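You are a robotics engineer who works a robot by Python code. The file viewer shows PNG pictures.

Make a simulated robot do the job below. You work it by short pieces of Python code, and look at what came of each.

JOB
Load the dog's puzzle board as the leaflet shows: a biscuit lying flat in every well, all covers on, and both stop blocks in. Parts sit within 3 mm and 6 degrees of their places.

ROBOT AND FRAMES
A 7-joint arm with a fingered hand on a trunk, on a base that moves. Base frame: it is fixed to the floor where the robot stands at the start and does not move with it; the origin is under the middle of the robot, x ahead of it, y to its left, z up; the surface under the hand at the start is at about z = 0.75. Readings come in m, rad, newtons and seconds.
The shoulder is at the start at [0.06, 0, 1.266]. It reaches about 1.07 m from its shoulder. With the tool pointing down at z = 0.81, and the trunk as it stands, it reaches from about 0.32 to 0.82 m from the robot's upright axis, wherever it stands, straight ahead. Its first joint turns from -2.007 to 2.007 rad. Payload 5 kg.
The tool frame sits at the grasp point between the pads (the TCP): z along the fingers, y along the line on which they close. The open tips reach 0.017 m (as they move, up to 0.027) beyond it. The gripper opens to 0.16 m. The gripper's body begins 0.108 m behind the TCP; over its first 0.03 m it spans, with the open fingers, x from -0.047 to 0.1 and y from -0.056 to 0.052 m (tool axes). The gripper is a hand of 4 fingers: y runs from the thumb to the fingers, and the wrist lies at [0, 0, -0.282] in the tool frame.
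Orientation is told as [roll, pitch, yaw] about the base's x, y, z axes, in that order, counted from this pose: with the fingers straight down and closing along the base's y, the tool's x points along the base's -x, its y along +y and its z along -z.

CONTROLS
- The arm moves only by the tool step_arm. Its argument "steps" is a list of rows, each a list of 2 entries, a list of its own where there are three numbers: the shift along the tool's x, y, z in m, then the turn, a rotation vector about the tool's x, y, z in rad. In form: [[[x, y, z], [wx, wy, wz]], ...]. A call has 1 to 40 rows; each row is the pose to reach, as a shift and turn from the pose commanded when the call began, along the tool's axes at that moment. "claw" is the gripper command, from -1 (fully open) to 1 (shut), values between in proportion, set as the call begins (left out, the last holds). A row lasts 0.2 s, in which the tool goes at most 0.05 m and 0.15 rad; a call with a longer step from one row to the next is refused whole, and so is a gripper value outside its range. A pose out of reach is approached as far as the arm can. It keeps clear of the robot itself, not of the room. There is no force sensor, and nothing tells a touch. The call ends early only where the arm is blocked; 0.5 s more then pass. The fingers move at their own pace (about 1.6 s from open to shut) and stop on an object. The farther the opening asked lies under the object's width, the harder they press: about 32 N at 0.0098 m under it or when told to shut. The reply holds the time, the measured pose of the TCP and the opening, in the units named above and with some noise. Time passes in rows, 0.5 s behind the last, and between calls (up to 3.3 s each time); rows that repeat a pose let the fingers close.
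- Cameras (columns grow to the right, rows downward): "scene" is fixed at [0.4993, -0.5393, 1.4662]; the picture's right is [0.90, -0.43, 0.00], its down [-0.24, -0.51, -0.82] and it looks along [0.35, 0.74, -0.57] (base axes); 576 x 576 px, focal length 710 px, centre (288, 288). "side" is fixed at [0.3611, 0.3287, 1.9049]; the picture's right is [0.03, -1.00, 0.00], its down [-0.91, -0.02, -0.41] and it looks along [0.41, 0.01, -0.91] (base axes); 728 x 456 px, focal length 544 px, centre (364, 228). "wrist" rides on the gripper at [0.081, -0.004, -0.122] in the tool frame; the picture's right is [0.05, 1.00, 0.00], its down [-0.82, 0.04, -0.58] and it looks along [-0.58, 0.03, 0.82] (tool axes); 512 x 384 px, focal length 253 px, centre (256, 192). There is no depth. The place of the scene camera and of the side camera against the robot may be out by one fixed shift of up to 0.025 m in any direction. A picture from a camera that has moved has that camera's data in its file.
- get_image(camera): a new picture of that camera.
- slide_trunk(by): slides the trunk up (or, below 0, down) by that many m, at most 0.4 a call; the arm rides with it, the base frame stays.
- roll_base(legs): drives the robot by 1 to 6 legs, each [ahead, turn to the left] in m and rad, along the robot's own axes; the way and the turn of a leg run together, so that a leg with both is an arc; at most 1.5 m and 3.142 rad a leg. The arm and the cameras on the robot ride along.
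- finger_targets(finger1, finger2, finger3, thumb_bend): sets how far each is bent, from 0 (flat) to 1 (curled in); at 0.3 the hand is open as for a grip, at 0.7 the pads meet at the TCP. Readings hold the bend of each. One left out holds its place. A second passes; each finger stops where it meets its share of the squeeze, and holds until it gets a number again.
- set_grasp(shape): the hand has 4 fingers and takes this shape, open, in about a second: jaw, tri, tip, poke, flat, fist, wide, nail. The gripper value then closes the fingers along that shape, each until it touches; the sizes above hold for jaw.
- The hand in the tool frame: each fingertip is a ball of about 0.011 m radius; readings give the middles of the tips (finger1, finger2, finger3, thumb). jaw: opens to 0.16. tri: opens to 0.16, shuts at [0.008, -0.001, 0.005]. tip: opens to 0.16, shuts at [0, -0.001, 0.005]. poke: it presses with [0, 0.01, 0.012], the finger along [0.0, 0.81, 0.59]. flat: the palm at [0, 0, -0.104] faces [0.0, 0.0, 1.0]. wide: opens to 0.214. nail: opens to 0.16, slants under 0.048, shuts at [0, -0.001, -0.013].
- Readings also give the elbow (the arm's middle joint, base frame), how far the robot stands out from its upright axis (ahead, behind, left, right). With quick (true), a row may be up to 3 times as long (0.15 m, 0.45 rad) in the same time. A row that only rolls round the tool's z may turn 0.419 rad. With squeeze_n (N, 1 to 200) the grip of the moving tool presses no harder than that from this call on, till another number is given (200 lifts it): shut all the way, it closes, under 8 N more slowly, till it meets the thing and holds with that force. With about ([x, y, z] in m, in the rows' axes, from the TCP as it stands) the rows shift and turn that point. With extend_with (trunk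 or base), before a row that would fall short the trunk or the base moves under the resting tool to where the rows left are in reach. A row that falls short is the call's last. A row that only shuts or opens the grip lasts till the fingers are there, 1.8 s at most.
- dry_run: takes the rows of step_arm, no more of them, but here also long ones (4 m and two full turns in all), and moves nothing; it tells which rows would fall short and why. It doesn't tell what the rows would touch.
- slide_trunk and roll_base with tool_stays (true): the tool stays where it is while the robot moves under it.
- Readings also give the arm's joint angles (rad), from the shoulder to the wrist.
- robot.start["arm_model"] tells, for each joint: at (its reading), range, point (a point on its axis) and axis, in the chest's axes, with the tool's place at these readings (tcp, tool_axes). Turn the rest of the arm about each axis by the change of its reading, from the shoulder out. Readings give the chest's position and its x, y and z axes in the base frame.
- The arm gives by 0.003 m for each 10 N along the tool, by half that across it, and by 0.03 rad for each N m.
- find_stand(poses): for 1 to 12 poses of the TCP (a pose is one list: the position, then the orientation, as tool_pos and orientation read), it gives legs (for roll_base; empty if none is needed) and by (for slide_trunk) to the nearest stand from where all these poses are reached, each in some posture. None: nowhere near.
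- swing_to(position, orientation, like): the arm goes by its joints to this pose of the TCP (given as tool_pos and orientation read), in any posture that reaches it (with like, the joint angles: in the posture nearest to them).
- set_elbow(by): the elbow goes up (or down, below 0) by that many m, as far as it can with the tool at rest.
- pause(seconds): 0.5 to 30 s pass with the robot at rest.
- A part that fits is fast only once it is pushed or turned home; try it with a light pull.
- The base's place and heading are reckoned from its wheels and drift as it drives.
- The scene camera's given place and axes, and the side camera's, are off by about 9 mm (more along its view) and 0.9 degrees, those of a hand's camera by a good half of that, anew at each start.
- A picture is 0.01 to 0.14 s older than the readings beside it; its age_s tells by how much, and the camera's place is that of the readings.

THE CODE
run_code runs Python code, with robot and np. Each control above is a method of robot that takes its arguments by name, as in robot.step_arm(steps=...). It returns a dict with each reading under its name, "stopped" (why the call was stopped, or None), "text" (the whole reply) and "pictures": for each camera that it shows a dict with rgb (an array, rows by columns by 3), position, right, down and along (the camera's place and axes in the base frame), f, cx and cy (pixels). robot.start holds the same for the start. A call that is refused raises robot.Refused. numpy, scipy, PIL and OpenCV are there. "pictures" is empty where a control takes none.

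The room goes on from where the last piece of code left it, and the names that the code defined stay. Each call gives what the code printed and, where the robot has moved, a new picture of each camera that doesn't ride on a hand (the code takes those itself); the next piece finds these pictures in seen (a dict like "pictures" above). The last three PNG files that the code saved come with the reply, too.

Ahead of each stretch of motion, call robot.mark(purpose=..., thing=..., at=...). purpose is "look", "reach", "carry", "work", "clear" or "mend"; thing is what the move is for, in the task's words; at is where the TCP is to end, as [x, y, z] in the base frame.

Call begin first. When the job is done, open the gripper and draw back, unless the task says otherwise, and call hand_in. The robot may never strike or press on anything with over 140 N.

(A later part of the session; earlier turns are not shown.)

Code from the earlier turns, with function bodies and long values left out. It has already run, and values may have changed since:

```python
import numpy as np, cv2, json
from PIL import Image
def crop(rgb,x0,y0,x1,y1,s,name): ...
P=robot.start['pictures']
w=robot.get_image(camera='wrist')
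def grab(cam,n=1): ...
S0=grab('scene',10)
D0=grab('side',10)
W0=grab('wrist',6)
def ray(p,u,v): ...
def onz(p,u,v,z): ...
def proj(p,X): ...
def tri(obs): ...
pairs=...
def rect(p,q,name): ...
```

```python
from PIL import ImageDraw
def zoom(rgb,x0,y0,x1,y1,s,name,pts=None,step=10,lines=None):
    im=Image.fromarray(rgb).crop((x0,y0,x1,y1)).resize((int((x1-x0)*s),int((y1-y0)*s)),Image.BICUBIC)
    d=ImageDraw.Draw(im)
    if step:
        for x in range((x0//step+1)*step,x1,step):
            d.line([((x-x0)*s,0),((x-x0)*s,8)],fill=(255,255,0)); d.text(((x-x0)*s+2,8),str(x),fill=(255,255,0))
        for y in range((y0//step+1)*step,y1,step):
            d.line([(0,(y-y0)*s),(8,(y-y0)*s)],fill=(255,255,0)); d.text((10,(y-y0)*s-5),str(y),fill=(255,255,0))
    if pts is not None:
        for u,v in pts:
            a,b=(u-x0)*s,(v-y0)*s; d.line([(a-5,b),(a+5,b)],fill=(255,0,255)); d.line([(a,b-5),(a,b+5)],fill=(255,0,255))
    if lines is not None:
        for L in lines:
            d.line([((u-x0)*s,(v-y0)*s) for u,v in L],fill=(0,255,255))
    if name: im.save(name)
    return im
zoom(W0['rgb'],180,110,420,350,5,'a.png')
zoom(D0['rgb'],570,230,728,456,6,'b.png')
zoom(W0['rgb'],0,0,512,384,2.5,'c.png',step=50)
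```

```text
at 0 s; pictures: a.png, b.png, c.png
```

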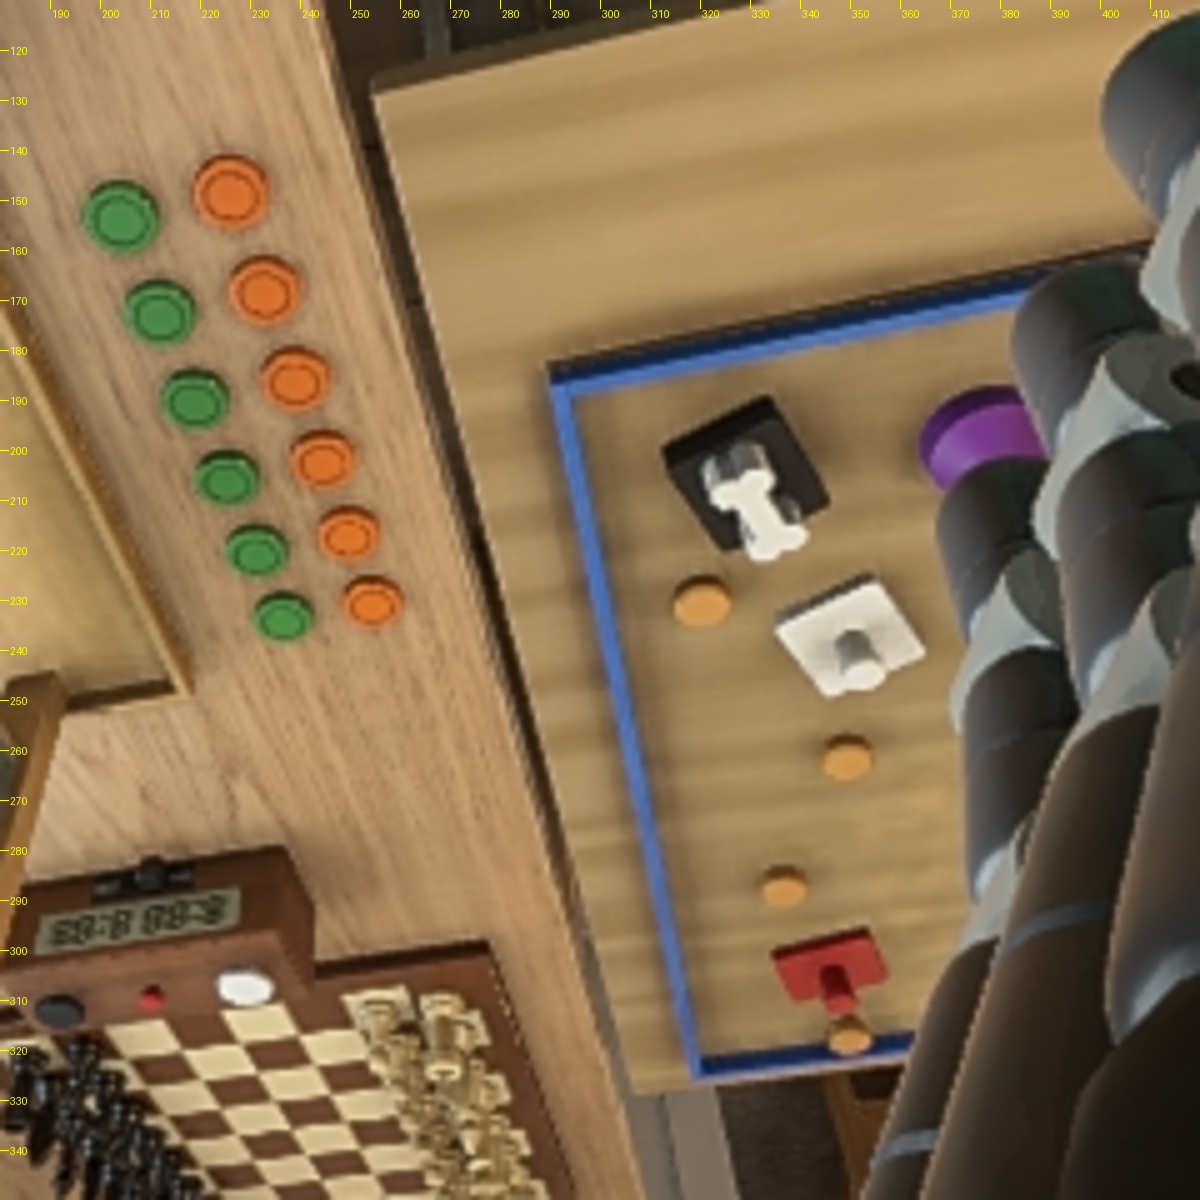

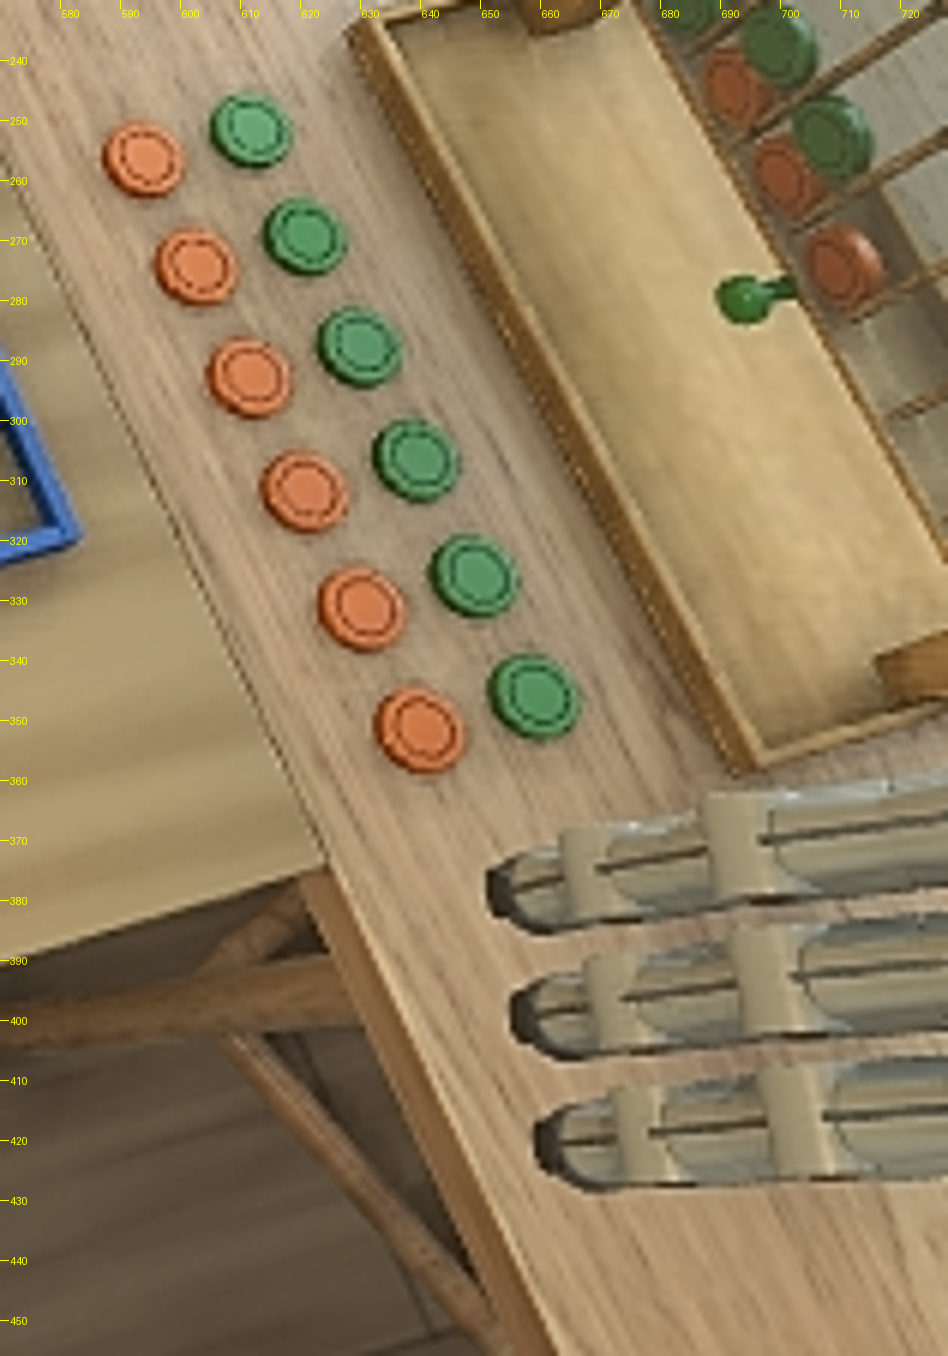

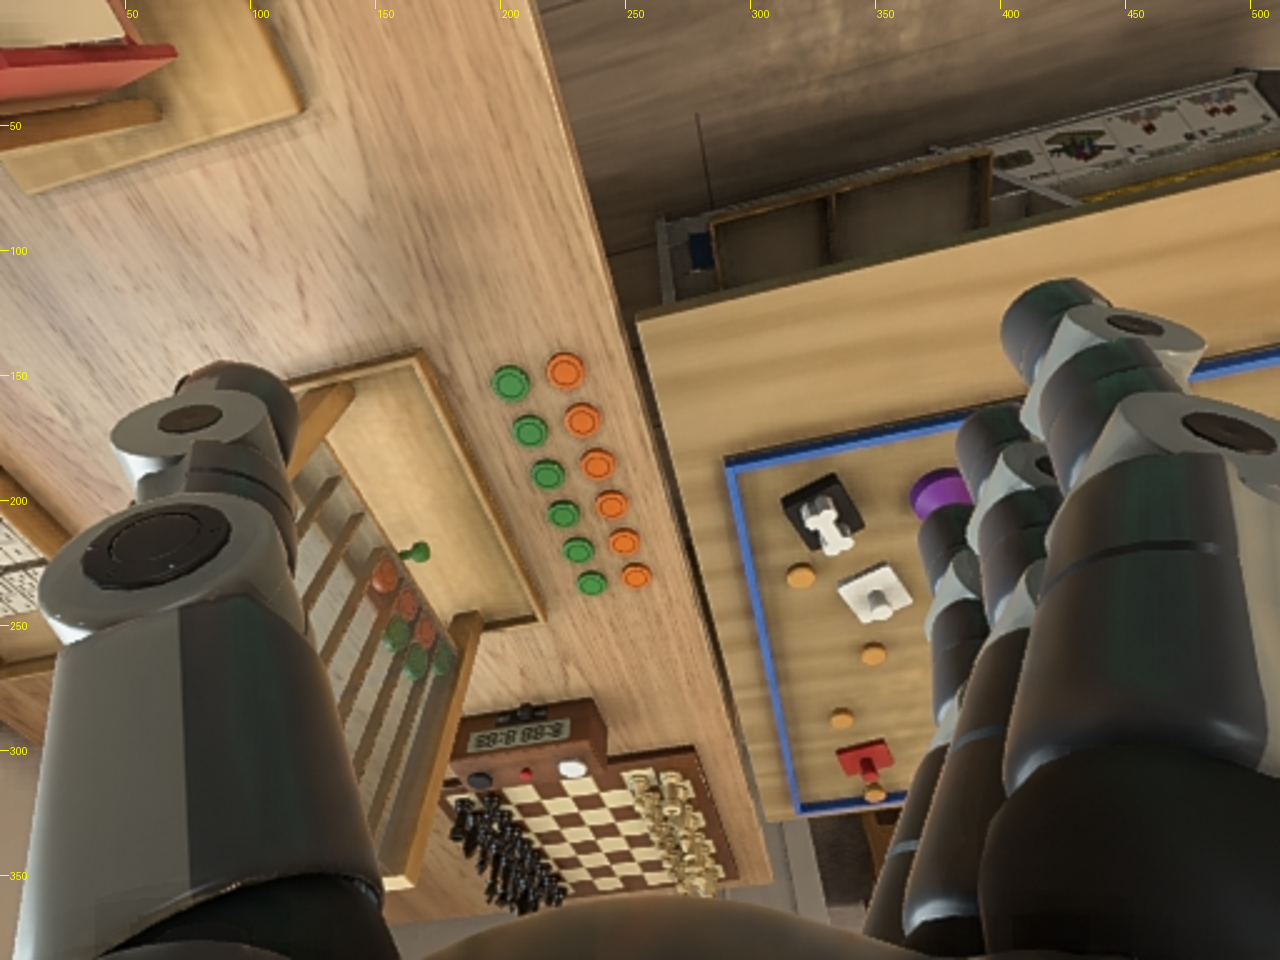

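```python
from scipy.optimize import least_squares
from scipy.spatial.transform import Rotation as Rot
def adj(p,d):
    q=dict(p); R=Rot.from_rotvec(d[3:6]).as_matrix()
    q['position']=p['position']+d[:3]
    for k in('right','down','along'): q[k]=R@p[k]
    return q
wz=lambda x,y:(180+x/5,110+y/5); dz=lambda x,y:(570+x/6,230+y/6)
cz=lambda x,y:(310+x/4.5,100+y/4.5); sz=lambda x,y:(100+x/3,230+y/3)
sb=lambda x,y:(10+x/6,185+y/6); db=lambda x,y:(180+x/7,230+y/7)
O={}
for i,(a,b) in enumerate(zip([(231,195),(265,292),(295,381),(323,464),(349,536),(373,604)],[(421,730),(362,608),(305,491),(250,377),(196,266),(144,158)])): O['o%d'%i]={'W':wz(*a),'D':dz(*b)}
for i,(a,b) in enumerate(zip([(121,219),(160,315),(195,403),(227,481),(256,552),(284,619)],[(535,696),(475,575),(417,460),(360,347),(305,236),(251,129)])): O['g%d'%i]={'W':wz(*a),'D':dz(*b)}
O['b1']={'D':cz(192,243),'S':sz(764,67)}
O['b2']={'D':cz(653,125),'S':sz(1145,260),'W':wz(849,1041)}
O['b3']={'D':cz(813,368),'S':sz(990,437),'W':wz(784,890)}
O['b4']={'D':cz(818,556),'S':sz(784,500),'W':wz(847,763)}
O['b5']={'D':cz(1023,750),'S':sz(684,721),'W':wz(702,607)}
O['b6']={'D':cz(299,666),'S':sz(424,230)}
O['b7']={'D':cz(277,768),'S':sz(323,246)}
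O['b8']={'D':cz(496,900),'S':sz(275,401)}
O['b9']={'D':cz(324,1042),'S':sz(86,345)}
O['tFL']={'D':cz(41,232),'S':(335,230.3)}
O['tFR']={'D':cz(809,55),'S':sz(1337,329),'W':wz(695,1081)}
O['tNR']={'D':cz(1231,987),'W':wz(550,380)}
for k,a,b in [('c1',(149,331),(578,152)),('c2',(166,452),None),('c3',(897,125),(1140,387)),('c4',(933,278),(993,454)),('c5',(223,818),(248,275)),('c6',(245,952),(122,321)),('c7',(1014,588),(678,593)),('c8',(1054,758),(508,670))]:
    pass
O['c1']={'D':db(148,331),'S':sb(688,109)}
O['c2']={'D':db(166,452),'S':sb(577,152)}
O['c3']={'D':db(897,125),'S':sb(1141,387)}
O['c4']={'D':db(933,278),'S':sb(993,454)}
O['c5']={'D':db(223,818),'S':sb(248,275)}
O['c6']={'D':db(245,952),'S':sb(122,321)}
O['c7']={'D':db(1014,588),'S':sb(678,593)}
O['c8']={'D':db(1054,758),'S':sb(508,670)}
O['c9']={'D':db(325,598),'S':sb(477,258)}
O['ca']={'D':db(586,530),'S':sb(613,358)}
O['cb']={'D':db(846,462),'S':sb(760,466)}
O['kt']={'D':cz(315,843),'S':sz(234,222)}
O['kp']={'D':cz(861,906),'S':sz(370,560)}
O['ko']={'D':cz(321,296),'S':sz(738,82)}
O['lf1']={'S':(110+285/5,30+70/5),'D':(60+70/5,90+280/5)}
O['lf2']={'S':(110+975/5,30+350/5),'D':(60+1175/5,90+70/5)}
C0={'S':S0,'D':D0,'W':W0}
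names=list(O)
X0=np.array([tri([(C0[c],*uv) for c,uv in O[n].items()])[0] for n in names])
groups={'o':[n for n in names if n[0] in 'og'],'b':[n for n in names if n[0]=='b'],'t':[n for n in names if n[0]=='t'],'c':[n for n in names if n[0]=='c'],'k':[n for n in names if n[0]=='k']}
tp=np.array(robot.start['tool_pos'])
tips=[(tp+[0.03,0.0905,-0.006],dz(535,888)),(tp+[0,0.0905,-0.006],dz(558,1015)),(tp+[-0.03,0.0905,-0.006],dz(581,1145))]
def res(x):
    sh=x[18:21]
    C={'S':adj(S0,x[0:6]+np.r_[sh,0,0,0]),'D':adj(D0,x[6:12]+np.r_[sh,0,0,0]),'W':adj(W0,x[12:18])}
    X=x[21:].reshape(-1,3); r=[]
    for n,Xi in zip(names,X):
        for c,uv in O[n].items(): r+=list((proj(C[c],Xi)-uv)/0.4)
    for g,ns in groups.items():
        z=np.array([X[names.index(n),2] for n in ns]); r+=list((z-z.mean())/0.0003)
    for T,uv in tips: r+=list((proj(C['D'],T)-uv)/1.5)
    r+=list(x[0:3]/.007)+list(x[3:6]/.011)+list(x[6:9]/.007)+list(x[9:12]/.011)+list(x[12:15]/.004)+list(x[15:18]/.006)+list(sh/.013)
    return np.array(r)
s=least_squares(res,np.r_[np.zeros(21),X0.ravel()]); x=s.x
print(s.cost,np.round(x[:21],4)); X=x[21:].reshape(-1,3)
for n,Xi in zip(names,X): print(n,np.round(Xi,4))
sh=x[18:21]; S1=adj(S0,x[0:6]+np.r_[sh,0,0,0]); D1=adj(D0,x[6:12]+np.r_[sh,0,0,0]); W1=adj(W0,x[12:18])
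zt=X[names.index('b1'),2]-0.008
for uv in [(620,377),(300,456),(137,456),(118,236),(495,100)]: print(uv,onz(D1,*uv,zt).round(3))
print(onz(W1,254.5,129,zt),onz(W1,512,70,zt))
for uv in [(263,86),(500,27)]: print('under',[onz(W1,*uv,z).round(3) for z in(0,0.15,0.3)])
zc=X[0,2]-.006
for uv in [(624,375),(663,456),(467,33)]: print('chess table',onz(D1,*uv,zc).round(3))
print(onz(W1,213,0,zc))
```

```text
11.450878982704722 [-0.0005 -0.0032 -0.0008 -0.0047  0.009  -0.0054  0.0012 -0.0009  0.0006
 -0.0072 -0.0004  0.0001  0.0054  0.001   0.0009  0.0006 -0.001   0.0013
  0.0025 -0.0141 -0.0006]
o0 [ 0.6162 -0.2703  0.7565]
o1 [ 0.6589 -0.2572  0.7565]
o2 [ 0.7016 -0.2443  0.7565]
o3 [ 0.7447 -0.2313  0.7565]
o4 [ 0.787  -0.2181  0.7565]
o5 [ 0.8298 -0.205   0.7565]
g0 [ 0.6291 -0.3131  0.7565]
g1 [ 0.672  -0.3001  0.7565]
g2 [ 0.7147 -0.2871  0.7565]
g3 [ 0.7571 -0.274   0.7565]
g4 [ 0.7997 -0.2611  0.7565]
g5 [ 0.8426 -0.2477  0.7565]
b1 [1.0612 0.3506 0.7943]
b2 [1.1441 0.1023 0.7943]
b3 [0.9947 0.0257 0.7943]
b4 [0.8875 0.0312 0.7944]
b5 [ 0.7872 -0.0607  0.7944]
b6 [0.8201 0.2899 0.7943]
b7 [0.7671 0.2998 0.7944]
b8 [0.7042 0.1952 0.7943]
b9 [0.6343 0.2754 0.7943]
tFL [1.0652 0.4307 0.7957]
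tFR [1.1923 0.0149 0.7957]
tNR [ 0.6707 -0.1441  0.7957]
c1 [0.7331 0.6565 0.8219]
c2 [0.6952 0.6454 0.8218]
c3 [0.8059 0.4371 0.8218]
c4 [0.7569 0.4226 0.8218]
c5 [0.5886 0.6135 0.8218]
c6 [0.5509 0.6023 0.8219]
c7 [0.6609 0.3935 0.8219]
c8 [0.612  0.3791 0.8218]
c9 [0.6525 0.593  0.8219]
ca [0.6749 0.5193 0.8218]
cb [0.6975 0.4448 0.8218]
kt [0.7164 0.2818 0.8386]
kp [0.6929 0.0356 0.8387]
ko [1.0038 0.2833 0.8387]
lf1 [0.9057 0.8589 1.045 ]
lf2 [1.0147 0.4576 1.0436]
(620, 377) [ 0.557 -0.205  0.786]
(300, 456) [0.394 0.428 0.786]
(137, 456) [0.386 0.736 0.786]
(118, 236) [0.837 0.867 0.786]
(495, 100) [ 1.237 -0.004  0.786]
[ 0.56197223 -0.21818062  0.78634611] [0.44957827 0.1636535  0.78634611]
under [array([ 0.665, -0.178,  0.   ]), array([ 0.632, -0.184,  0.15 ]), array([ 0.599, -0.19 ,  0.3  ])]
under [array([0.394, 0.75 , 0.   ]), array([0.395, 0.628, 0.15 ]), array([0.396, 0.507, 0.3  ])]
chess table [ 0.568 -0.231  0.751]
chess table [ 0.413 -0.281  0.751]
chess table [1.492 0.047 0.751]
[ 0.3880795  -0.28598217  0.75051923]
at 0 s; pictures: none, as the robot has not moved
```

```python
def gam(rgb,g): return (255*(rgb/255.)**g).astype(np.uint8)
W0=grab('wrist',20)
zoom(gam(W0['rgb'],.55),230,0,512,150,5,'a.png')
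zoom(gam(S0['rgb'],.55),0,440,170,576,7,'b.png')
zoom(gam(D0['rgb'],.6),380,330,728,456,4,'c.png')
def pose(p,yaw=0,pitch=0): return [float(v) for v in p]+[0,pitch,yaw]
ps=[pose([1.1441,0.1023,0.80],0.1),pose([1.0612,0.3506,0.80],0.3),pose([0.70,0.62,0.83],0.29),pose([0.57,0.58,0.83],0.29),pose([0.70,-0.07,0.82],0),pose([0.634,0.275,0.80],0.3)]
try:
    r=robot.find_stand(poses=ps); print(r['text'])
except Exception as e: print(e)
```

```text
legs: None
by: None
at 0 s; pictures: scene, side, a.png, b.png, c.png
```

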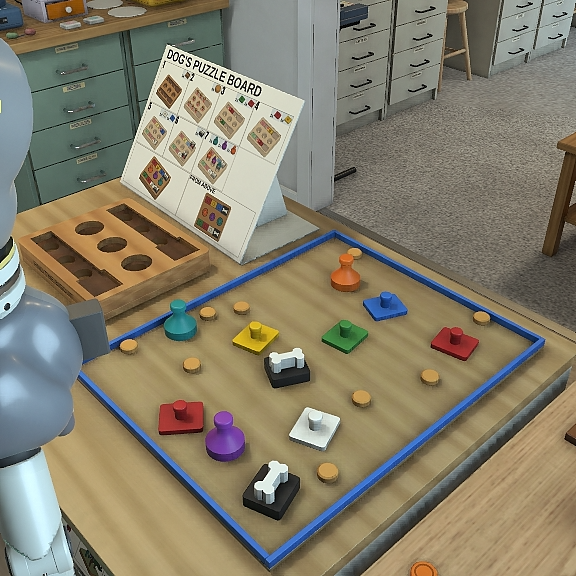

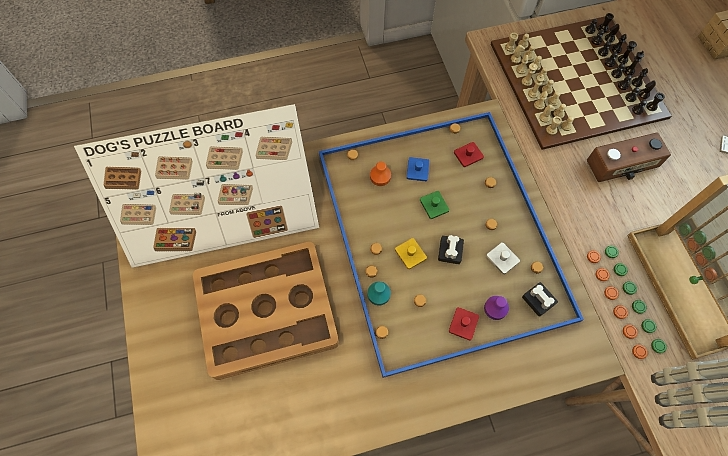

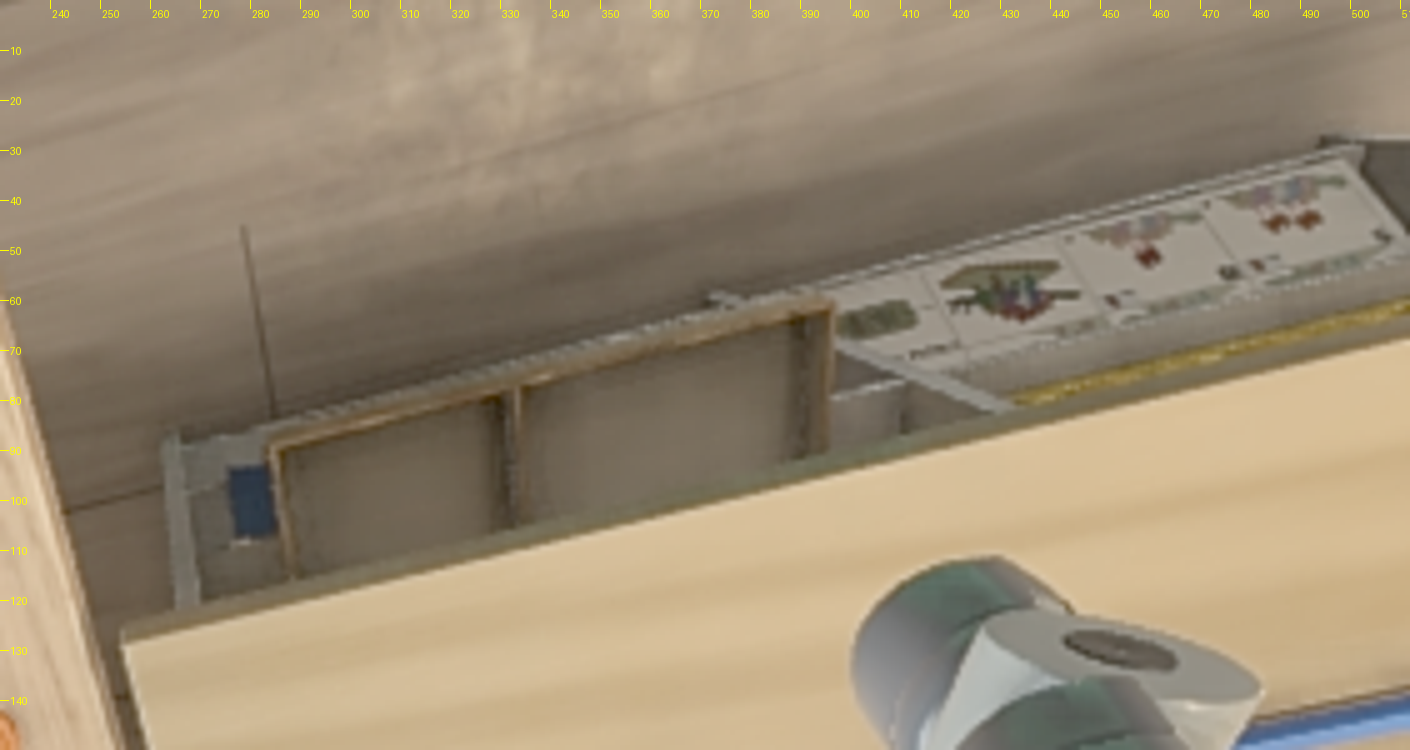

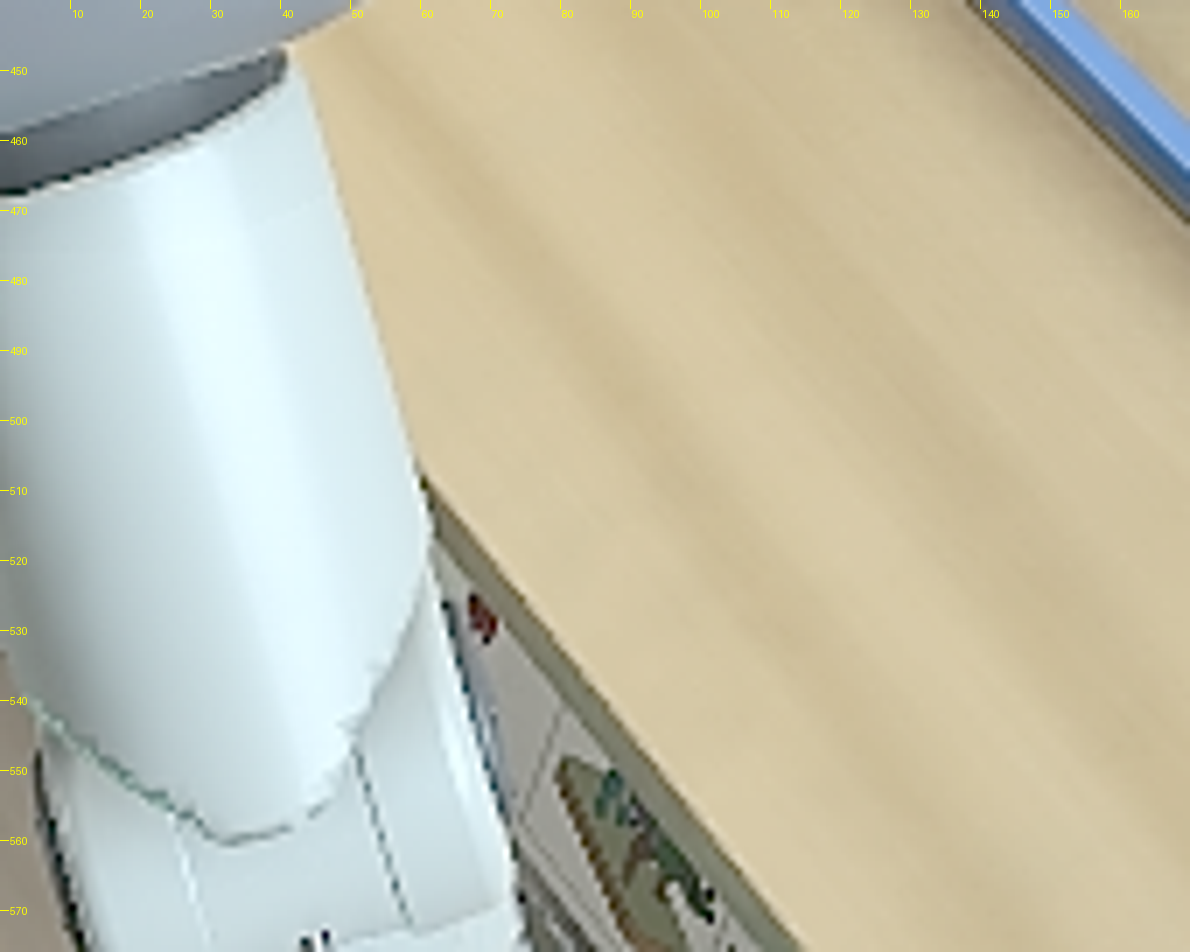

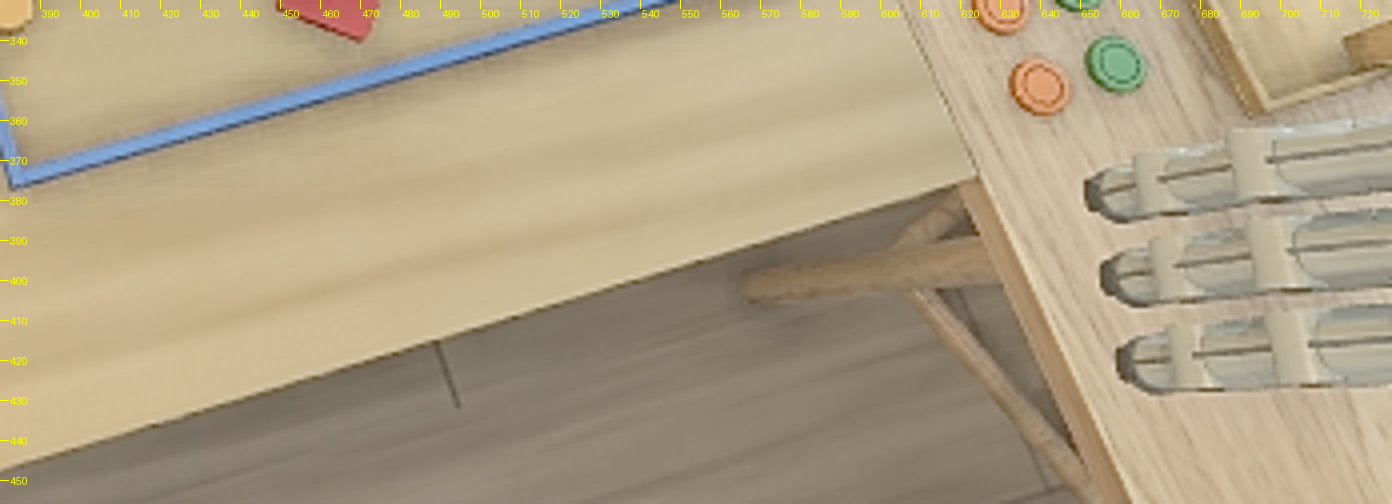

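```python
X,e=tri([(S1,68.9,528.2),(W1,459.6,51.4)]); print(X,e)
TH=np.arctan2(0.5620-0.4496,0.1637+0.2182); nT=np.array([np.cos(TH),np.sin(TH),0]); tT=np.array([-np.sin(TH),np.cos(TH),0]); print(TH)
for uv in [(263,86),(372,58),(495,27)]:
    for z in (X[2]-.03,X[2]):
        Q=onz(W1,*uv,z); print(uv,round(z,3),Q@nT,Q@tT)
for p in ps:
    r=robot.find_stand(poses=[p]); print(p, r['text'].replace('\n',' '))
for pit in (-0.3,0.3,-0.5,0.5):
    r=robot.find_stand(poses=[pose([1.1441,0.1023,0.80],0.1,pit)]); print(pit, r['text'].replace('\n',' '))
```

```text
[0.47830805 0.55823154 0.10479755] [array([ 0. , -0.2]), array([-0. , -0.1])]
0.2862357264777175
(263, 86) 0.075 0.5714689963313043 -0.3566171950371441
(263, 86) 0.105 0.5647862045983018 -0.35586589438075994
(372, 58) 0.075 0.5691829546758326 0.08711370864203188
(372, 58) 0.105 0.5625609823477888 0.07605969093995169
(495, 27) 0.075 0.5689463094506457 0.5317534672218053
(495, 27) 0.105 0.5623306329929103 0.5088699513681603
[1.1441, 0.1023, 0.8, 0, 0, 0.1] legs: None by: None
[1.0612, 0.3506, 0.8, 0, 0, 0.3] legs: None by: None
[0.7, 0.62, 0.83, 0, 0, 0.29] legs: [[0.0, 1.107], [0.3354, 0.0], [0.0, -1.107]] by: 0.0
[0.57, 0.58, 0.83, 0, 0, 0.29] legs: [[0.0, 1.107], [0.1677, 0.0], [0.0, -1.107]] by: 0.0
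[0.7, -0.07, 0.82, 0, 0, 0] legs: [[0.075, 0.0]] by: 0.0
[0.634, 0.275, 0.8, 0, 0, 0.3] legs: [[0.075, 0.0]] by: 0.0
-0.3 legs: [[0.0, -0.244], [0.3092, 0.0], [0.0, 0.244]] by: -0.1
0.3 legs: None by: None
-0.5 legs: [[0.0, -0.244], [0.3092, 0.0], [0.0, 0.244]] by: -0.2
0.5 legs: None by: None
at 0 s; pictures: scene, side
```

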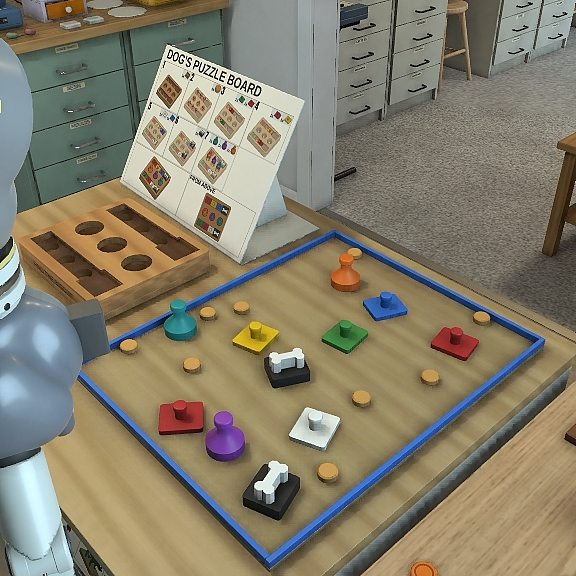

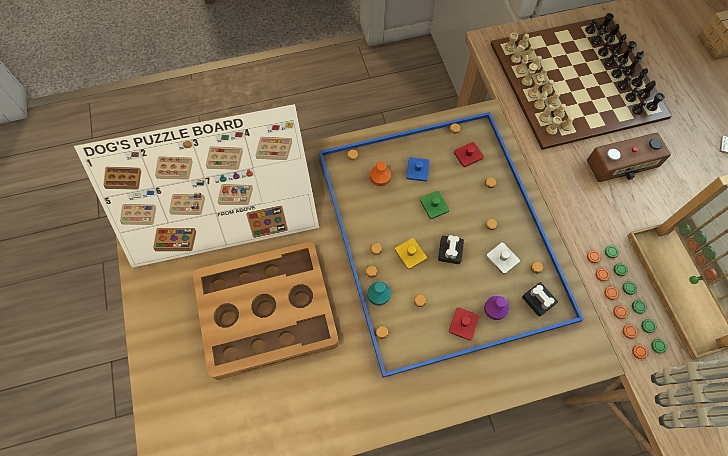

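```python
from scipy.ndimage import map_coordinates, gaussian_filter
def prep(p,sig=0.6):
    im=np.mean(p['ims'],0) if 'ims' in p else p['rgb'].astype(np.float32)
    return np.stack([gaussian_filter(im[...,c],sig) for c in range(3)],-1)
def samp(im,uv):
    sh=uv.shape[:-1]; uv=uv.reshape(-1,2)
    return np.stack([map_coordinates(im[...,c],[uv[:,1]-.5,uv[:,0]-.5],order=3,mode='nearest',prefilter=False) for c in range(3)],-1).reshape(*sh,3)
def find_edges(im,uv,nrm,rng=2.5,w=None):
    t=np.arange(-rng-.5,rng+.51,.125)
    pr=samp(im,uv[:,None,:]+t[None,:,None]*nrm[:,None,:])
    g=pr[:,8:]-pr[:,:-8]; tt=t[4:-4]
    m=np.linalg.norm(g,axis=-1) if w is None else np.einsum('ntc,nc->nt',g,np.broadcast_to(np.asarray(w,float),(len(uv),3)))
    i=np.argmax(m,1); ok=(i>0)&(i<len(tt)-1); ii=np.clip(i,1,len(tt)-2); k=np.arange(len(uv))
    a,b,c=m[k,ii-1],m[k,ii],m[k,ii+1]; off=.5*(a-c)/(a-2*b+c-1e-9)
    return uv+nrm*(tt[ii]+np.clip(off,-1,1)*.125)[:,None], np.where(ok,b,0)
def circ(c,r,n=40,a0=0,a1=2*np.pi):
    a=np.linspace(a0,a1,n,endpoint=False)+(a1-a0)/n/2
    return np.stack([c[0]+r*np.cos(a),c[1]+r*np.sin(a),np.full(n,c[2])],1),np.stack([np.cos(a),np.sin(a),0*a],1)
def seg(a,b,n,nrm,m=0.003):
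    a=np.array(a,float);b=np.array(b,float);L=np.linalg.norm(b-a);t=np.linspace(m/L,1-m/L,n)
    return a+t[:,None]*(b-a),np.tile(np.array(nrm,float),(n,1))
def cat(L): return np.vstack([l[0] for l in L]),np.vstack([l[1] for l in L])
def Rz(a): return Rot.from_euler('z',a).as_matrix()
def img_normals(p,X,N):
    T=np.cross([0,0,1.],N); uv=proj(p,X); t=proj(p,X+1e-4*T)-uv; n=np.stack([t[:,1],-t[:,0]],1); n/=np.linalg.norm(n,axis=1)[:,None]+1e-12
    s=np.sign(((proj(p,X+1e-4*N)-uv)*n).sum(1)); return uv,n*s[:,None]
# board frame: x away from the robot, y to the left (closed ends at +y); origin at the middle seat, on the top face
def board_top(q):
    rs,sp,co,hn,hw,y0,y1,yw=q
    L=[circ([0,k*sp,0],rs,36) for k in(-1,0,1)]
    for s in(-1,1):
        c=s*co
        for e in(-1,1):
            L.append(seg([c+e*hn,yw,0],[c+e*hn,y1,0],30,[e,0,0])); L.append(seg([c+e*hw,y0,0],[c+e*hw,yw,0],10,[e,0,0]))
            L.append(seg([c+e*hn,yw,0],[c+e*hw,yw,0],1,[0,1,0]))
        L.append(seg([c-hn,y1,0],[c+hn,y1,0],10,[0,1,0])); L.append(seg([c-hw,y0,0],[c+hw,y0,0],10,[0,-1,0]))
    return cat(L)
def place(XN,pose):
    R=Rz(pose[3]); return XN[0]@R.T+pose[:3],XN[1]@R.T
IS,ID=prep(S0),prep(D0)
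bp=np.array([0.6749,0.5193,0.8218,0.295]); bq=np.array([0.026,0.0775,0.0754,0.0198,0.0256,-0.1155,0.1155,-0.058])
for it in range(4):
    X,N=place(board_top(bq),bp); E=[]
    for p,im in((S1,IS),(D1,ID)):
        uv,n=img_normals(p,X,N); e,m=find_edges(im,uv,n,2.0,w=[.8,.55,.2]); E.append((p,e,n,m>10))
    def f(x):
        X,_=place(board_top(x[4:]),x[:4]); return np.concatenate([(((proj(p,X)-e)*n).sum(1))[ok] for p,e,n,ok in E])
    s=least_squares(f,np.r_[bp,bq],loss='soft_l1',f_scale=.3,x_scale=1e-3); bp,bq=s.x[:4],s.x[4:]
print(bp.round(4),bq.round(4),np.std(s.fun))
X,N=place(board_top(bq),bp)
zoom(S0['rgb'],10,185,230,325,6,'a.png',pts=proj(S1,X)); zoom(D0['rgb'],180,230,350,390,7,'b.png',pts=proj(D1,X))
```

```text
[0.6751 0.5193 0.8217 0.2938] [ 0.0254  0.0774  0.0753  0.0196  0.0258 -0.1164  0.1154 -0.0574] 0.11577608966181477
at 0 s; pictures: a.png, b.png
```

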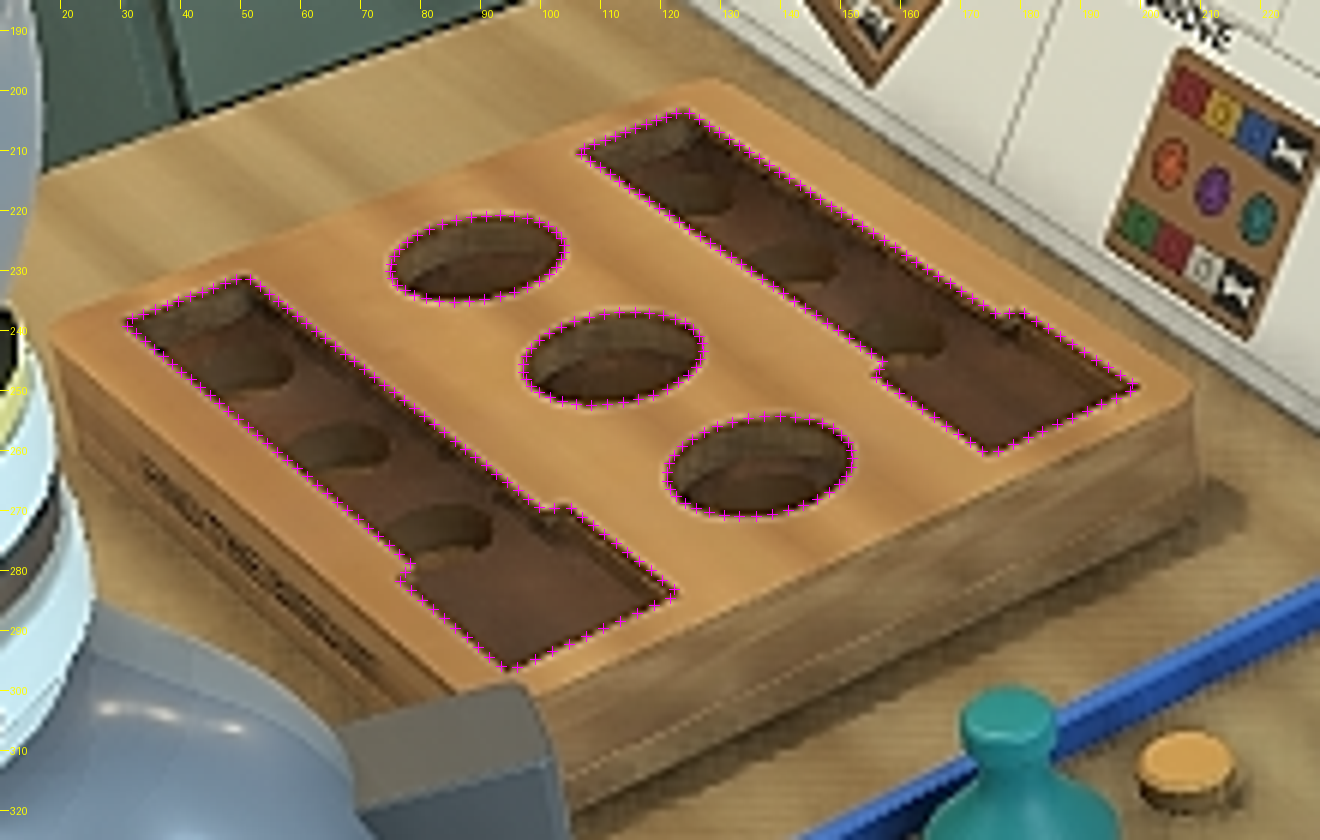

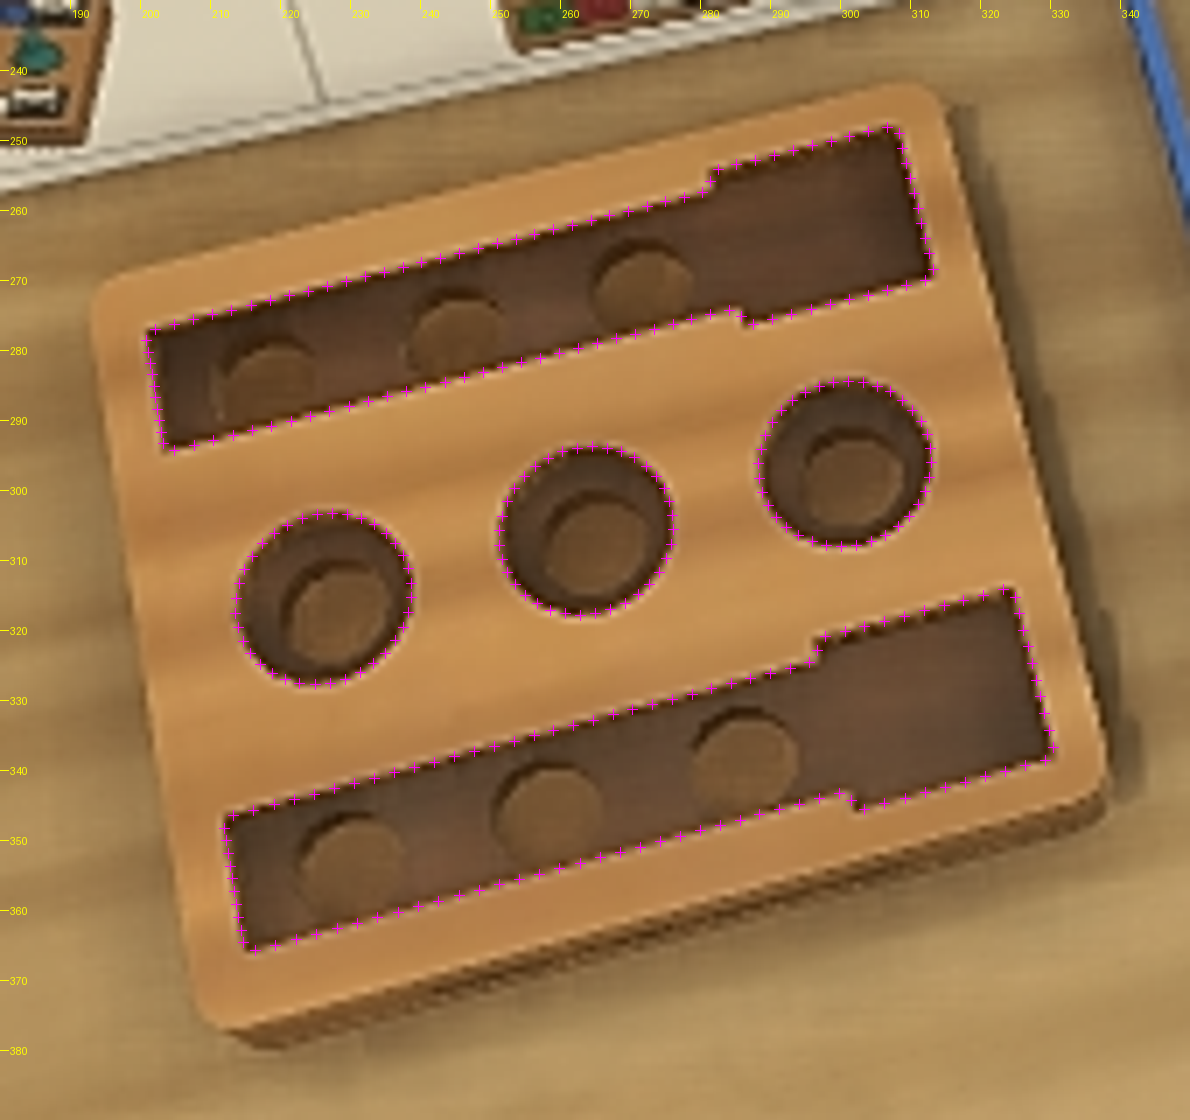

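```python
def b2w(v,b=None):
    b=bp if b is None else b
    return np.asarray(v,float)@Rz(b[3]).T+b[:3]
def w2b(v,b=None):
    b=bp if b is None else b
    return (np.asarray(v,float)-b[:3])@Rz(b[3])
def wells(q):
    r,d1,d2,y0,sp=q
    L=[circ([s*bq[2],y0-k*sp,-d1],r,28) for s in(-1,1) for k in range(3)]+[circ([0,k*bq[1],-d2],r,28) for k in(1,0,-1)]
    return cat(L)
wq=np.array([0.0165,0.013,0.015,0.087,0.057])
X,N=place(wells(wq),bp)
zoom(gam(S0['rgb'],.6),10,185,230,325,7,'a.png',pts=proj(S1,X)[::2]); zoom(gam(D0['rgb'],.6),180,230,350,390,8,'b.png',pts=proj(D1,X)[::2])
zoom(S0['rgb'],140,385,360,530,7,'c.png')
```

```text
at 0 s; pictures: a.png, b.png, c.png
```

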